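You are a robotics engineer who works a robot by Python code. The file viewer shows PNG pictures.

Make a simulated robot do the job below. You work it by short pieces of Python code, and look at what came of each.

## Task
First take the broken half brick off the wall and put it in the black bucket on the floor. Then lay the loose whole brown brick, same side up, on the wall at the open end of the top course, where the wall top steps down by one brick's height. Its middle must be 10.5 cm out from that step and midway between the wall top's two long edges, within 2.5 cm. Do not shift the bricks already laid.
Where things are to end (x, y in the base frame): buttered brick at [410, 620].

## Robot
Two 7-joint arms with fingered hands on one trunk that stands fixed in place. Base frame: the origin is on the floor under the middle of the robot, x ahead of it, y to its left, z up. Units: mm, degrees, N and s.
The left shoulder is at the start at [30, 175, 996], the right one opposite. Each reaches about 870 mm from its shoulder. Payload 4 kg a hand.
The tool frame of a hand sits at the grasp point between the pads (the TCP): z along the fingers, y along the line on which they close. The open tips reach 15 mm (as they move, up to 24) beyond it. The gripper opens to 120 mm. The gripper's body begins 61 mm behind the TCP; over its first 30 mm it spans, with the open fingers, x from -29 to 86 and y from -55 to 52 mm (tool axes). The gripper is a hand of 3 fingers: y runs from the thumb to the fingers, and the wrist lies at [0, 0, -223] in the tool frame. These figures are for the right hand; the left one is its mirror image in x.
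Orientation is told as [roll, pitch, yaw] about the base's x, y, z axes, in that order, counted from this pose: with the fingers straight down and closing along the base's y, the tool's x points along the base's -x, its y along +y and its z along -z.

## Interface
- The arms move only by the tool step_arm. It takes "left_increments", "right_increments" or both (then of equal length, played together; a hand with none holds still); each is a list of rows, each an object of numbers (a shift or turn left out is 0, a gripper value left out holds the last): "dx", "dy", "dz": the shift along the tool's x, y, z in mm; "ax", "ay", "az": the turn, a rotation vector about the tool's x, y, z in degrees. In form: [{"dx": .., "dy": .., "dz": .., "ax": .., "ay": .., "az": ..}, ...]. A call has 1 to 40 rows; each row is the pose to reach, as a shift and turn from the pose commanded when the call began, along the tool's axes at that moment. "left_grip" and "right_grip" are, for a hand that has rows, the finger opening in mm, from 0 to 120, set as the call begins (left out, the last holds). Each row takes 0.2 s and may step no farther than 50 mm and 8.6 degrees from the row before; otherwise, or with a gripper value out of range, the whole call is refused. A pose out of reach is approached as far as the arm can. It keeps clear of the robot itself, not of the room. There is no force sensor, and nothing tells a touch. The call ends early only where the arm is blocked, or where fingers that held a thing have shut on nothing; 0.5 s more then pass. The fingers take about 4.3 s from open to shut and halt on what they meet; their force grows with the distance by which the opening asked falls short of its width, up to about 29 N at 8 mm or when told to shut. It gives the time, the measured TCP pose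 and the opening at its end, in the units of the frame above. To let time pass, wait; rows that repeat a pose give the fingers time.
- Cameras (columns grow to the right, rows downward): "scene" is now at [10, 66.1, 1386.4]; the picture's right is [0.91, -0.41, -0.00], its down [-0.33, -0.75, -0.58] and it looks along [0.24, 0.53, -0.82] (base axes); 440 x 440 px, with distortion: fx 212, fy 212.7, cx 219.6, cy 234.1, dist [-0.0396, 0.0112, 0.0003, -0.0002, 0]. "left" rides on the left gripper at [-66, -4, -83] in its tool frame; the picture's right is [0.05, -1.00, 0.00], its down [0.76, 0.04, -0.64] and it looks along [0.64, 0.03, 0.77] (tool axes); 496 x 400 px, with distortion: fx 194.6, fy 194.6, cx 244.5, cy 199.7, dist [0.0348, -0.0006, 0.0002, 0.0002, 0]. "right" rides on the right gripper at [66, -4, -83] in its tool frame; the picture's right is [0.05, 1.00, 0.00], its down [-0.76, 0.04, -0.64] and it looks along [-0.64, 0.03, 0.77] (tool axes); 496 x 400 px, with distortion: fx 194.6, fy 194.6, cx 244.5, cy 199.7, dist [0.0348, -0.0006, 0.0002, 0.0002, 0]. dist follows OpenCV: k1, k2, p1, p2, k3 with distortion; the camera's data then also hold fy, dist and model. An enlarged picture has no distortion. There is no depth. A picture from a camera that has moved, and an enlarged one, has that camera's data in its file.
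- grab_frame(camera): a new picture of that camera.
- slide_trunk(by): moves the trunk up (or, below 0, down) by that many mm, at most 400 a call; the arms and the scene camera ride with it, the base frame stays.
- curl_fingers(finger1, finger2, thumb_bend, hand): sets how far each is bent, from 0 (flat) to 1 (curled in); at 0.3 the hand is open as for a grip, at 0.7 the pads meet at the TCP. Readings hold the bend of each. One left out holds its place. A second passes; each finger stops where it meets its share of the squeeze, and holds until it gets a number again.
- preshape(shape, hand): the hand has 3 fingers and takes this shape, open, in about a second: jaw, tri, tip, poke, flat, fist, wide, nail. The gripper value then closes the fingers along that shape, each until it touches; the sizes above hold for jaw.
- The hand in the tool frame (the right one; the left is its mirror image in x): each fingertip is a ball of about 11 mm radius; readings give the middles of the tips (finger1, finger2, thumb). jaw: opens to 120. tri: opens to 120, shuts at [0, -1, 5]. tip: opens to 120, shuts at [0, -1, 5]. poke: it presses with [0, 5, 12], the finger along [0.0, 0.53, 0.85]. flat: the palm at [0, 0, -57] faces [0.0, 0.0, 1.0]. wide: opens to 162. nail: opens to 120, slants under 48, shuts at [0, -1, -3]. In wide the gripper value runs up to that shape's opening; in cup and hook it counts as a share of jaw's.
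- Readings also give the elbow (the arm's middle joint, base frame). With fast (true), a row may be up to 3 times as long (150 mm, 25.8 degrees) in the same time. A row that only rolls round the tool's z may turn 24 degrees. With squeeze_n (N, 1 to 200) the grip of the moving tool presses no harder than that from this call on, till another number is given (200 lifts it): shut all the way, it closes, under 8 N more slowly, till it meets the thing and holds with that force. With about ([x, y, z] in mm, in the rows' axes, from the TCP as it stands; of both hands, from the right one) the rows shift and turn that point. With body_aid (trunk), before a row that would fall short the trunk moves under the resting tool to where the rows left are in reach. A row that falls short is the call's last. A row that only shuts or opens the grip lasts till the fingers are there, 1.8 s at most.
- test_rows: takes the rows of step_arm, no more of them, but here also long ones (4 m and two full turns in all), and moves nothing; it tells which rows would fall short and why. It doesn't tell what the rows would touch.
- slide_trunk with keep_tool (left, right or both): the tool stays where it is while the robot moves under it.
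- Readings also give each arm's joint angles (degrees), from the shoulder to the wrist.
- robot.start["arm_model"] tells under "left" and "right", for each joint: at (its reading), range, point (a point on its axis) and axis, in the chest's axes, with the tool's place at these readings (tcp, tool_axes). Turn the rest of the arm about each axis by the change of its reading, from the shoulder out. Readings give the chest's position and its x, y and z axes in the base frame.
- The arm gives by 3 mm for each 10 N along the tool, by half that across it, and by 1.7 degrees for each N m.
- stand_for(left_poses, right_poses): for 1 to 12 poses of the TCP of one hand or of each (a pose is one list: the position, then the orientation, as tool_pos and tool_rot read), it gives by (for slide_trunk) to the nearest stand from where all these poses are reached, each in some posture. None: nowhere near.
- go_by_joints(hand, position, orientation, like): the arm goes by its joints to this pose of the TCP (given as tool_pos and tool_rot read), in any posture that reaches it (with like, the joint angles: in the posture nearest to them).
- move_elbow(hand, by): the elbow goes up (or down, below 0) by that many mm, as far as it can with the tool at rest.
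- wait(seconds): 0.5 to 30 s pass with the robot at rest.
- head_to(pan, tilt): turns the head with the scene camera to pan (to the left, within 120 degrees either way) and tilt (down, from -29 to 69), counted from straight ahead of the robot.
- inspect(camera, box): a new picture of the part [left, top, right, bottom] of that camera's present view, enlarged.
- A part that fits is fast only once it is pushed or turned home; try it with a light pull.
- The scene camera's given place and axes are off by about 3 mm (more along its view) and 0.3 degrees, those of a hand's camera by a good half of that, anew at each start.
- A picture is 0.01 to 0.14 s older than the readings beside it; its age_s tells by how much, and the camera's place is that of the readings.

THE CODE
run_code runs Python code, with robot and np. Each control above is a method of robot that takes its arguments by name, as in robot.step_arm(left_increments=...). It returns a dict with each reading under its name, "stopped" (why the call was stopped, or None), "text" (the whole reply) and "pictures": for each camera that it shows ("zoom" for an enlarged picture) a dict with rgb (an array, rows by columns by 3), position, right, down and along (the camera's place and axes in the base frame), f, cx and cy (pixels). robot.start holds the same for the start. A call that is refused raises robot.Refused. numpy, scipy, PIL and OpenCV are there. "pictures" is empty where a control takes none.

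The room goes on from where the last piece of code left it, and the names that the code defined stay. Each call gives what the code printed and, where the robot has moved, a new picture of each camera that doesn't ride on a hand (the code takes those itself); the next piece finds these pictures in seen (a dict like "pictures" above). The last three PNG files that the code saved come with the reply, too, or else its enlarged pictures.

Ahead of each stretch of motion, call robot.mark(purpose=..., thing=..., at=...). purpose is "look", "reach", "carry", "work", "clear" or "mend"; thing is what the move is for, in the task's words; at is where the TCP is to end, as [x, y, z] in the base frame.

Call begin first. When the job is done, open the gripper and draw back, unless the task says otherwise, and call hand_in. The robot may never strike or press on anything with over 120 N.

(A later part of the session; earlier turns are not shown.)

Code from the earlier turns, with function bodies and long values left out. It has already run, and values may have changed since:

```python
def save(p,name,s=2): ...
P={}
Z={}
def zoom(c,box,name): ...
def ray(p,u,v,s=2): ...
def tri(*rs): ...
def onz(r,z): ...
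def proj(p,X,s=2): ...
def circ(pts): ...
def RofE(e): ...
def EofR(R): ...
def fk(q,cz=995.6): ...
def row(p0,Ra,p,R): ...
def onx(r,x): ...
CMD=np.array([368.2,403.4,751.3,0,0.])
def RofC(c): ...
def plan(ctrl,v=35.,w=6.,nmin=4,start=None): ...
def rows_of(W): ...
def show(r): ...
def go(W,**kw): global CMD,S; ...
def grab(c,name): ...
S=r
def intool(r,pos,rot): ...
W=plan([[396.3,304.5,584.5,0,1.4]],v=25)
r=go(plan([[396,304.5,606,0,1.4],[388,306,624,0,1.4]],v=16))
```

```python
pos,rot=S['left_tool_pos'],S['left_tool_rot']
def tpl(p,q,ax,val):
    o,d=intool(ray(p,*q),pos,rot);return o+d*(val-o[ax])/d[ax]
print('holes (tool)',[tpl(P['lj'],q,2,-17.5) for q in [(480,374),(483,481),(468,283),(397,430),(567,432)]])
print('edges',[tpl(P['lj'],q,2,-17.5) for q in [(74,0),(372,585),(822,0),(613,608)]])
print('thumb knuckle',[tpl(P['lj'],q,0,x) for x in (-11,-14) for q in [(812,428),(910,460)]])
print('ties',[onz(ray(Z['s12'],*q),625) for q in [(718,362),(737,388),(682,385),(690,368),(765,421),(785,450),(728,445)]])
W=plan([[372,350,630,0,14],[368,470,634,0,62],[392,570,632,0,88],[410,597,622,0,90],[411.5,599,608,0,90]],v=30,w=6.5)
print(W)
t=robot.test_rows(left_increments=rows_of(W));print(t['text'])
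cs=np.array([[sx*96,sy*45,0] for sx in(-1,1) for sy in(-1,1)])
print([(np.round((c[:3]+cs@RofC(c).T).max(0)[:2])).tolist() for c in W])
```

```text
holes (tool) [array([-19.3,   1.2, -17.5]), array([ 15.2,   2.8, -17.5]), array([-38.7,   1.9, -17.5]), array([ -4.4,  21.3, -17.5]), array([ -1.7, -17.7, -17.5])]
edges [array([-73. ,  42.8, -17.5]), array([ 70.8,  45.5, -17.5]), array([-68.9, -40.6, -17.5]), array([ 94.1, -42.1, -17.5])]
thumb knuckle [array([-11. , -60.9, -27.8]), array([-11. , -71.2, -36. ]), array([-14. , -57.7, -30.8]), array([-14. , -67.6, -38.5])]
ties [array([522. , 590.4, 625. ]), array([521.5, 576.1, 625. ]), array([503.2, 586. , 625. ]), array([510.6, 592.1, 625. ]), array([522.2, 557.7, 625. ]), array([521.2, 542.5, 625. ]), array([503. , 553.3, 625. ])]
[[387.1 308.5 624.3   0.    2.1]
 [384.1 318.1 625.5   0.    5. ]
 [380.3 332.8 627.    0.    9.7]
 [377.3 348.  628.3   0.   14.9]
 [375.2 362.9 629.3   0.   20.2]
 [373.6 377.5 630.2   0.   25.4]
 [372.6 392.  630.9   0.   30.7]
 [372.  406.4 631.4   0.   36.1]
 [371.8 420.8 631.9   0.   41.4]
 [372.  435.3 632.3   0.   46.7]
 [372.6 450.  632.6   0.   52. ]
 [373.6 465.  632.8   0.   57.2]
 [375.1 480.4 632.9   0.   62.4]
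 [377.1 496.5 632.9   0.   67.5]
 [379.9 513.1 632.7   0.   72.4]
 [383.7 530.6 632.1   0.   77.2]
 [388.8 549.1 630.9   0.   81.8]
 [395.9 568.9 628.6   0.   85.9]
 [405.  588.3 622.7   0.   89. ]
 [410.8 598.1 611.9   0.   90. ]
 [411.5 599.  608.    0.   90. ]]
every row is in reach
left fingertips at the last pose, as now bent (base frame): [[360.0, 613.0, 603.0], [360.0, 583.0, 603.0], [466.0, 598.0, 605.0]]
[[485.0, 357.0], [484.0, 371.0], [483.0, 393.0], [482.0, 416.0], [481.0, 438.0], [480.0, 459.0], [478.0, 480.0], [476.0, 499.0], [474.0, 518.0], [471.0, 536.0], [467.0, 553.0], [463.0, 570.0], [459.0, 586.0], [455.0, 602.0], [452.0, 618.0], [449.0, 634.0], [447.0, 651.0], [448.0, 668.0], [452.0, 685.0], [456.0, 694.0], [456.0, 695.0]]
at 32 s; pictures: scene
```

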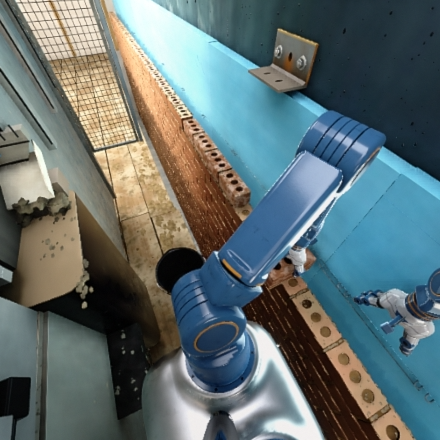

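```python
W=plan([[372,350,630,0,14],[368,468,634,0,62],[392,565,632,0,88],[410,592,622,0,90],[412,594,608,0,90]],v=30,w=6.5)
robot.mark(purpose='carry',thing='loose whole brown brick',at=[414,601,583])
r=go(W)
p=grab('left','lk')
zoom('scene',[215,180,285,250],'s15')
```

```text
stopped None {'time': 37.0, 'left_tool_pos': [413.9, 593.2, 604.9], 'left_tool_rot': [0.2, -0.1, 90.1], 'left_grip_width': 84.6, 'left_shape': 'jaw', 'left_bend': [0.42, 0.42, 0.42], 'left_fingertips': [[-14.8, 51.8, 4.3], [15.4, 51.8, 5.0], [0.5, -53.9, 3.1]], 'left_joint angles': [26.0, 62.5, -46.0, 66.0, 35.0, 49.1, 113.4], 'left_elbow': [294.8, 366.5, 1008.1], "left joints allow a turn about the tool's z of": [330.0, -70.0], 'trunk travel left (down, up)': [0.0, 540.0], 'chest position': [1.6, 1.4, 939.1]}
s15 (440, 440, 3) {'position': array([  11.8,   68.4, 1329.1]), 'right': array([ 0.9, -0.4, -0. ]), 'down': array([-0.3, -0.7, -0.6]), 'along': array([ 0.2,  0.5, -0.8]), 'f': 1325.3, 'cx': 28.6, 'cy': 340.1, 'age_s': 0.106}
at 37 s; pictures: scene, lk.png, s15.png
```

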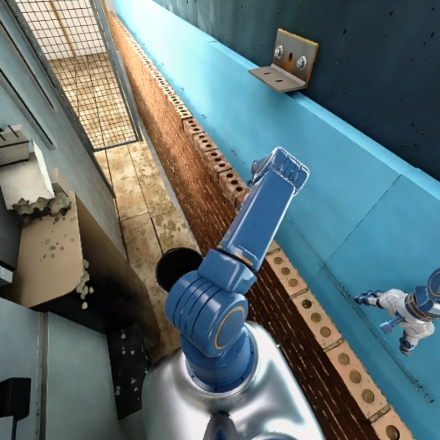

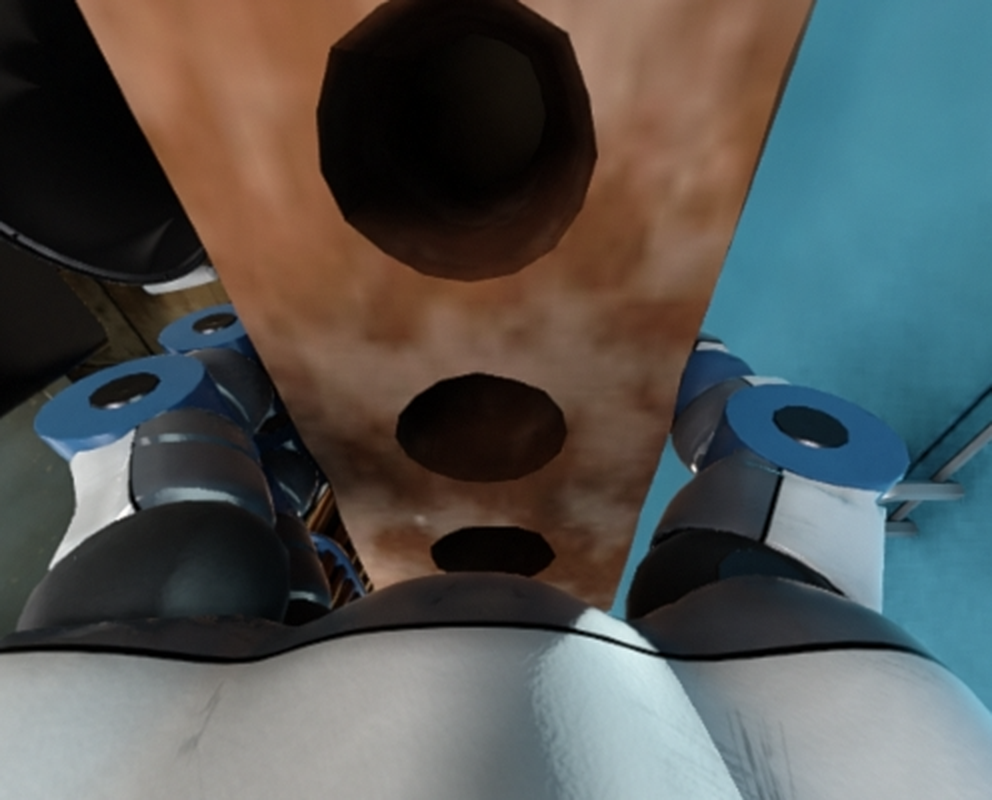

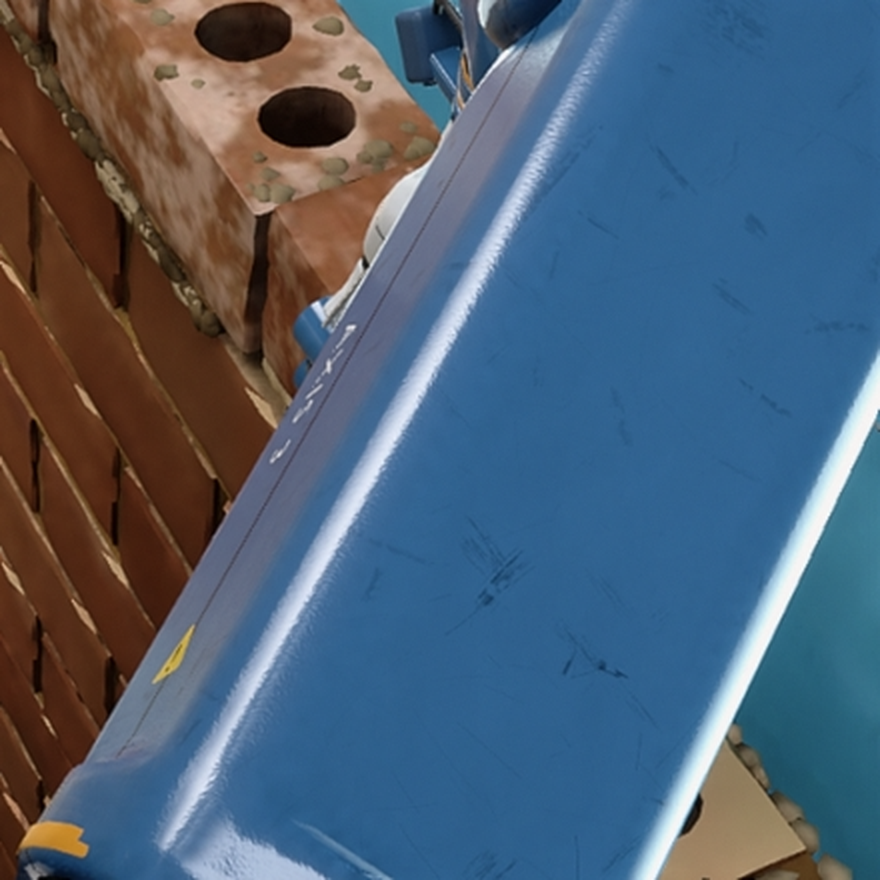

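```python
for b in [0,4]:
    print('held',onz(ray(Z['s15'],273,208),622.3+b),'laid',onz(ray(Z['s15'],256,215),602+b),onz(ray(Z['s15'],256,215),604.5+b),'laid earlier',onz(ray(Z['s12'],247,322),602+b))
for x in [376]:
    print([onx(ray(Z['s15'],*q),x) for q in [(273,208),(256,215),(262,335),(246,350)]])
print('tie',[onx(ray(P['lk'],*q),514) for q in [(962,492),(916,527)]])
zoom('scene',[224,186,254,216],'s16')
```

```text
held [375.  685.3 622.3] laid [377.8 702.3 602. ] [376.6 700.1 604.5] laid earlier [376.9 701.5 602. ]
held [373.  681.8 626.3] laid [375.8 698.8 606. ] [374.6 696.7 608.5] laid earlier [375.  698.2 606. ]
[array([376. , 687. , 620.4]), array([376. , 699.2, 605.6]), array([376. , 686.5, 551.2]), array([376. , 698.1, 530.8])]
tie [array([514. , 584.2, 633.1]), array([514. , 570. , 632.6])]
s16 (440, 440, 3) {'position': array([  11.8,   68.4, 1329.1]), 'right': array([ 0.9, -0.4, -0. ]), 'down': array([-0.3, -0.7, -0.6]), 'along': array([ 0.2,  0.5, -0.8]), 'f': 3065.4, 'cx': -61.3, 'cy': 698.2, 'age_s': 0.106}
at 37 s; pictures: s16.png
```

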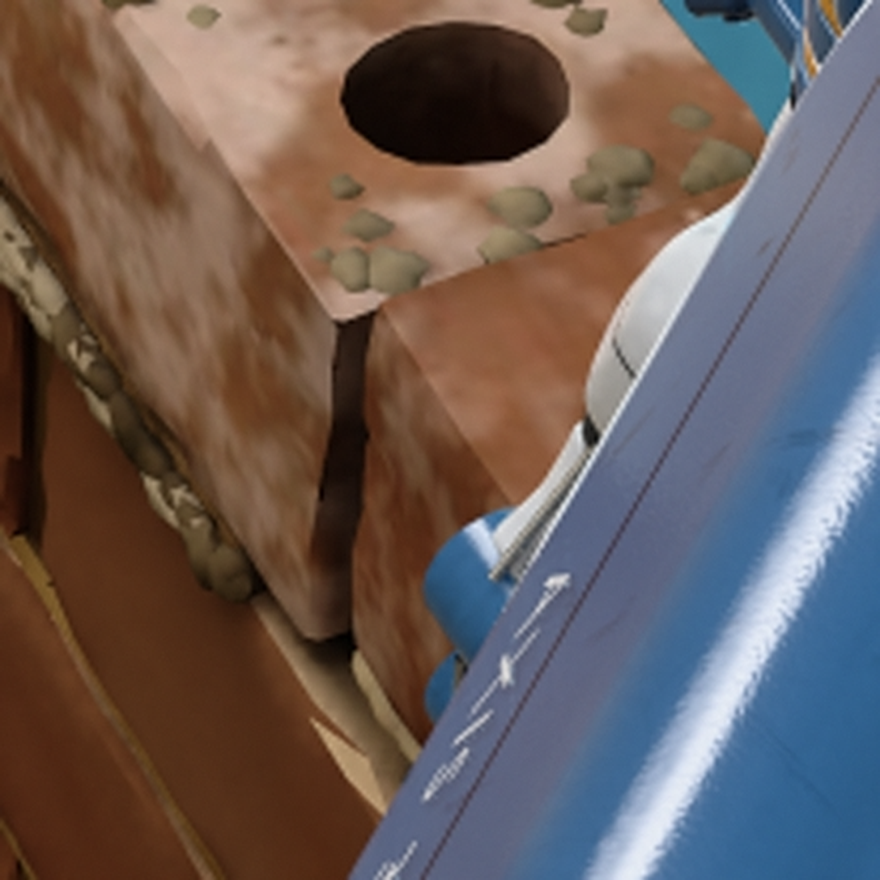

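```python
W=plan([[412.7,601,598,0,89.9],[412.7,601,583.5,0,89.8]],v=10,nmin=6)
robot.mark(purpose='carry',thing='loose whole brown brick',at=[412.7,601,583.5])
r=go(W)
p=grab('left','ll')
zoom('scene',[224,186,254,216],'s17')
```

```text
stopped None {'time': 38.3, 'left_tool_pos': [414.1, 597.8, 586.4], 'left_tool_rot': [0.3, -0.1, 90.1], 'left_grip_width': 84.5, 'left_shape': 'jaw', 'left_bend': [0.42, 0.42, 0.42], 'left_fingertips': [[-13.7, 52.1, 5.1], [16.2, 52.1, 5.2], [0.5, -53.9, 3.1]], 'left_joint angles': [28.4, 65.8, -45.3, 61.8, 35.4, 49.4, 113.9], 'left_elbow': [293.1, 378.4, 987.8], "left joints allow a turn about the tool's z of": [330.0, -70.0], 'trunk travel left (down, up)': [0.0, 540.0], 'chest position': [1.4, 1.0, 938.8]}
s17 (440, 440, 3) {'position': array([  11.1,   67.2, 1329.3]), 'right': array([ 0.9, -0.4, -0. ]), 'down': array([-0.3, -0.7, -0.6]), 'along': array([ 0.2,  0.5, -0.8]), 'f': 3065.4, 'cx': -61.3, 'cy': 698.2, 'age_s': 0.122}
at 38 s; pictures: scene, ll.png, s17.png
```

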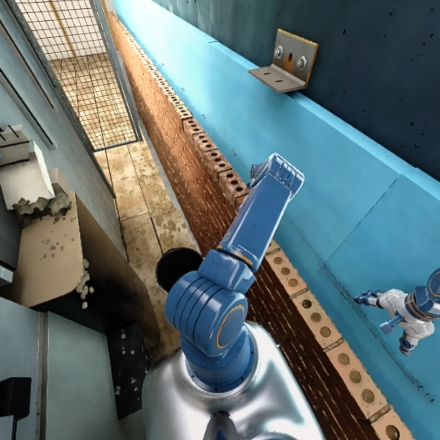

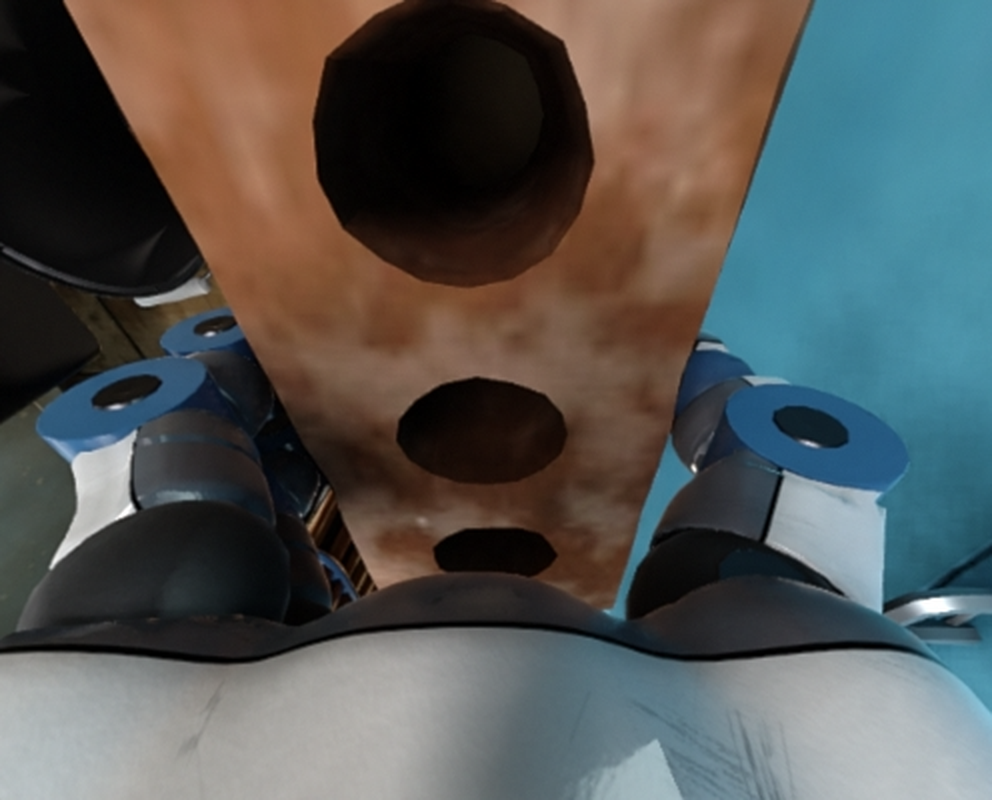

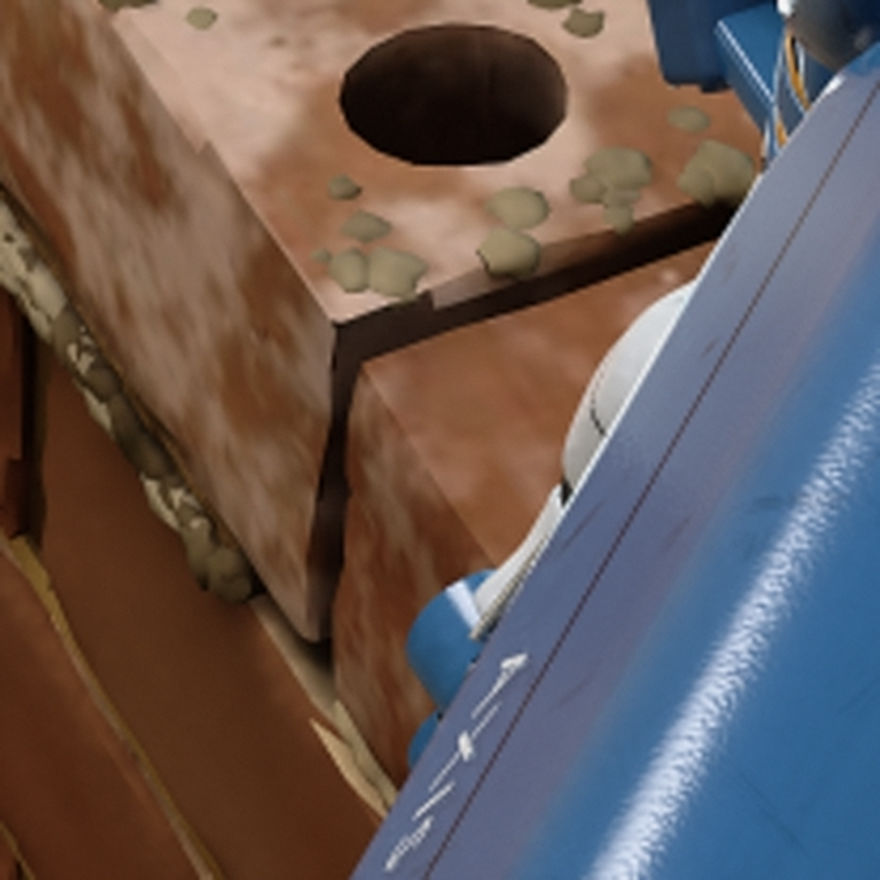

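```python
for z in [604,607]:
    print(z,'laid',[onz(ray(Z['s17'],*q),z)[:2] for q in [(336,323),(430,291),(700,203)]],'held',[onz(ray(Z['s17'],*q),z)[:2] for q in [(363,362),(460,326),(715,240)]])
print([onx(ray(Z['s17'],*q),375) for q in [(336,323),(363,362),(325,450),(347,470),(305,620),(330,640)]])
pos,rot=S['left_tool_pos'],S['left_tool_rot']
h=[tpl(P['ll'],q,2,-18.3) for q in [(480,377),(483,483)]];c=(h[0]+h[1])/2
print(h,np.array(pos)+RofE(rot)@c)
```

```text
604 laid [array([376.6, 700.3]), array([394.1, 700.5]), array([444.8, 700.4])] held [array([376.6, 690.5]), array([394.9, 691.3]), array([442.9, 691.7])]
607 laid [array([375.1, 697.7]), array([392.5, 697.9]), array([443. , 697.8])] held [array([375.1, 687.9]), array([393.4, 688.7]), array([441.1, 689.1])]
[array([375. , 697.5, 607.2]), array([375. , 687.7, 607.3]), array([375. , 697.6, 577.3]), array([375. , 689.8, 580. ]), array([375. , 699.6, 533.2]), array([375. , 690.4, 537.3])]
[array([-19.4,   1.1, -18.3]), array([ 14.5,   2.7, -18.3])] [412.3 600.2 604.7]
at 38 s; pictures: none, as the robot has not moved
```

```python
robot.mark(purpose='carry',thing='loose whole brown brick',at=[412.5,603.5,584.5])
W=np.array([[412.6,602,587.5,0,89.8],[412.5,603.2,589.5,0,89.8],[412.5,603.8,589,0,89.8],[412.5,603.8,586,0,89.8],[412.5,603.5,584.5,0,89.8]])
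r=go(W)
zoom('scene',[224,186,254,216],'s18')
```

```text
stopped None {'time': 39.4, 'left_tool_pos': [414.0, 600.5, 585.0], 'left_tool_rot': [0.2, 0.0, 89.9], 'left_grip_width': 84.5, 'left_shape': 'jaw', 'left_bend': [0.42, 0.42, 0.42], 'left_fingertips': [[-13.7, 52.1, 5.1], [17.3, 51.6, 4.9], [0.5, -53.9, 3.1]], 'left_joint angles': [28.7, 65.8, -45.2, 61.4, 35.4, 49.7, 113.7], 'left_elbow': [294.3, 376.0, 983.8], "left joints allow a turn about the tool's z of": [330.0, -70.0], 'trunk travel left (down, up)': [0.0, 540.0], 'chest position': [1.6, 1.0, 938.8]}
s18 (440, 440, 3) {'position': array([  11.4,   67.3, 1329.3]), 'right': array([ 0.9, -0.4, -0. ]), 'down': array([-0.3, -0.7, -0.6]), 'along': array([ 0.2,  0.5, -0.8]), 'f': 3065.4, 'cx': -61.3, 'cy': 698.2, 'age_s': 0.121}
at 40 s; pictures: scene, s18.png
```

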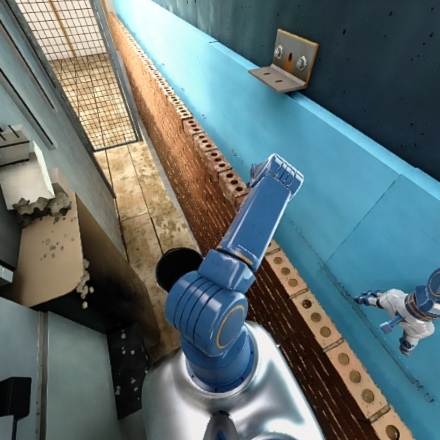

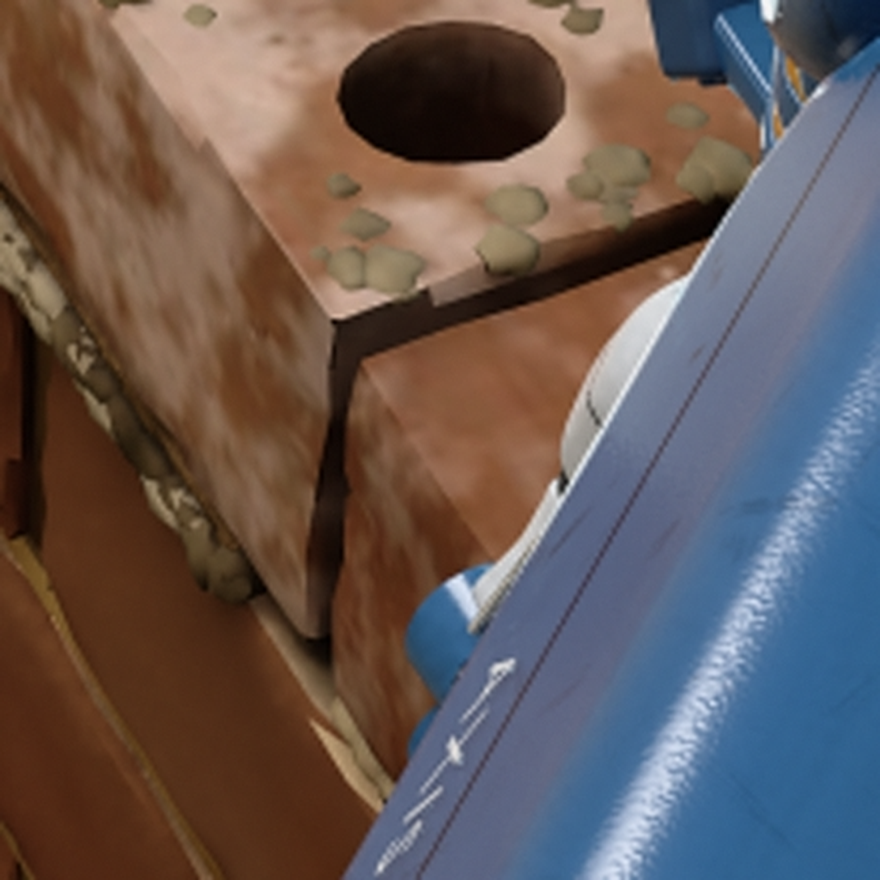

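```python
robot.mark(purpose='clear',thing='loose whole brown brick',at=[250,590,740])
r=go([CMD],left_grip=106)
W=plan([[412.5,603.5,650,0,89.8],[400,603,720,0,89.8],[250,590,740,0,89.8]],v=36)
t=robot.test_rows(left_increments=rows_of(W));print(t['text'])
if r['left_grip_width']>100 and 'every row' in t['text']:
    r=go(W)
zoom('scene',[215,180,285,250],'s19')
p=grab('left','lm')
```

```text
stopped None {'time': 41.0, 'left_tool_pos': [411.8, 603.6, 583.9], 'left_tool_rot': [0.1, 0.0, 89.8], 'left_grip_width': 106.6, 'left_shape': 'jaw', 'left_bend': [0.35, 0.35, 0.35], 'left_fingertips': [[-14.3, 62.7, 5.3], [16.3, 62.9, 5.5], [0.0, -65.3, 3.0]], 'left_joint angles': [29.4, 66.2, -45.0, 60.5, 35.4, 49.9, 113.5], 'left_elbow': [294.3, 380.1, 981.4], "left joints allow a turn about the tool's z of": [330.0, -70.0], 'trunk travel left (down, up)': [0.0, 540.0], 'chest position': [0.7, -0.7, 938.2]}
every row is in reach
left fingertips at the last pose, as now bent (base frame): [[187.0, 604.0, 735.0], [187.0, 573.0, 735.0], [315.0, 589.0, 737.0]]
stopped None {'time': 43.5, 'left_tool_pos': [250.2, 590.3, 738.0], 'left_tool_rot': [0.0, 0.0, 89.8], 'left_grip_width': 106.3, 'left_shape': 'jaw', 'left_bend': [0.35, 0.35, 0.35], 'left_fingertips': [[-14.3, 62.7, 5.3], [14.9, 62.6, 4.5], [0.0, -65.3, 3.0]], 'left_joint angles': [20.4, 32.3, -54.7, 99.2, 26.1, 44.0, 97.4], 'left_elbow': [202.5, 353.9, 1162.7], "left joints allow a turn about the tool's z of": [330.0, -100.0], 'trunk travel left (down, up)': [0.0, 540.0], 'chest position': [0.7, -0.6, 938.2]}
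s19 (440, 440, 3) {'position': array([  10. ,   66.2, 1329.3]), 'right': array([ 0.9, -0.4, -0. ]), 'down': array([-0.3, -0.7, -0.6]), 'along': array([ 0.2,  0.5, -0.8]), 'f': 1325.3, 'cx': 28.6, 'cy': 340.1, 'age_s': 0.117}
at 44 s; pictures: scene, s19.png, lm.png
```

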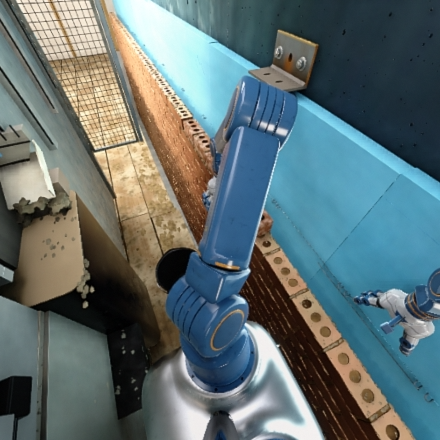

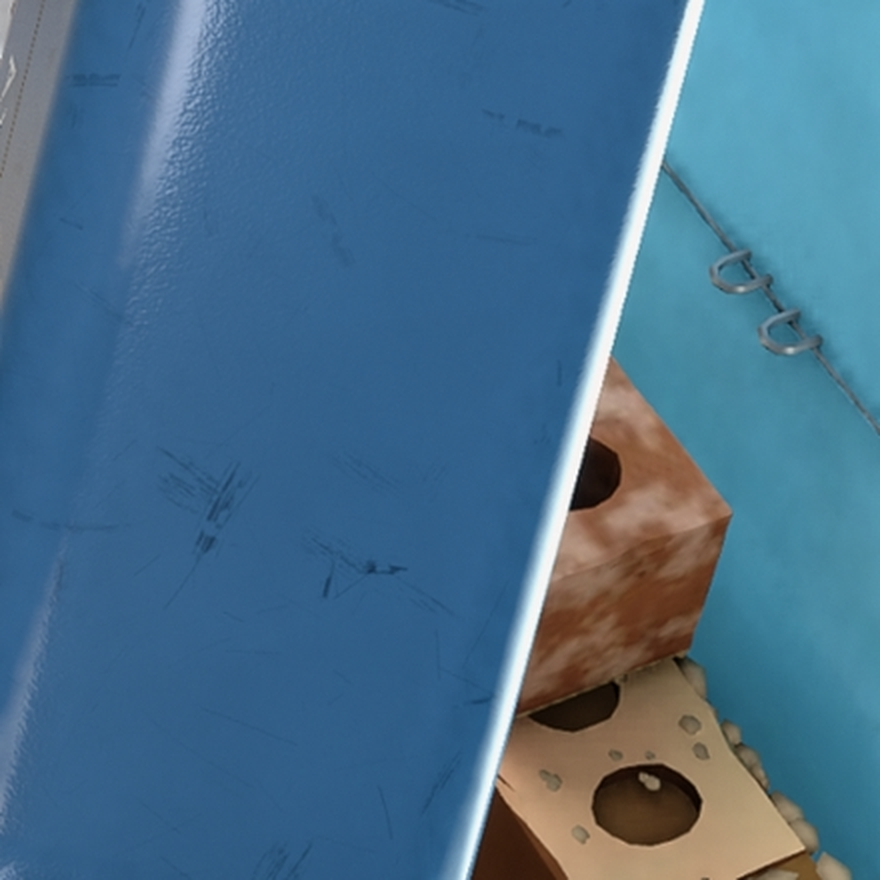

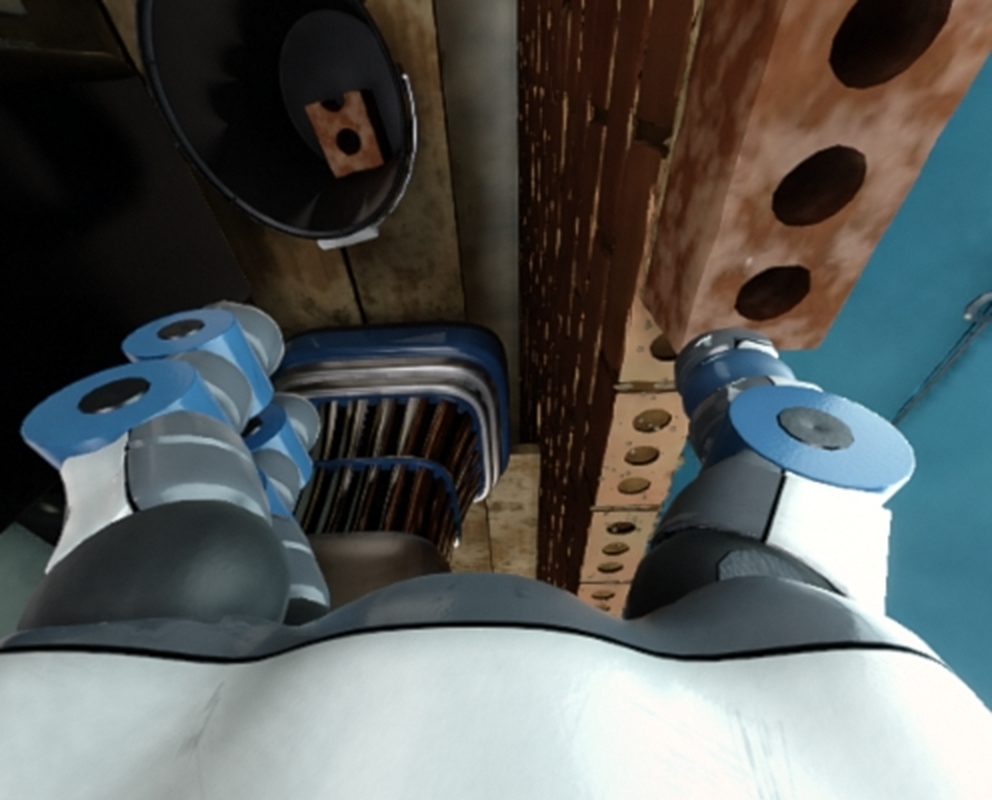

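```python
print('holes',[onz(ray(P['lm'],*q),603) for q in [(819,185),(772,292)]])
print('edges',[onz(ray(P['lm'],*q),603) for q in [(818,348),(992,42),(783,0),(685,332)]])
print('end corner scene',onz(ray(Z['s19'],732,515),605))
print('wall edge',[onz(ray(P['lm'],*q),512) for q in [(615,392),(592,505),(650,190)]])
```

```text
holes [array([411.2, 600.9, 603. ]), array([411.9, 546.1, 603. ])]
edges [array([455.9, 505.1, 603. ]), array([451.8, 646.6, 603. ]), array([366.3, 665.9, 603. ]), array([369.4, 522.5, 603. ])]
end corner scene [462.8 501.1 605. ]
wall edge [array([366.3, 400.7, 512. ]), array([364.2, 207.9, 512. ]), array([362.7, 583.7, 512. ])]
at 44 s; pictures: none, as the robot has not moved
```

Request:
hand_in()

```text
Handed in.
```

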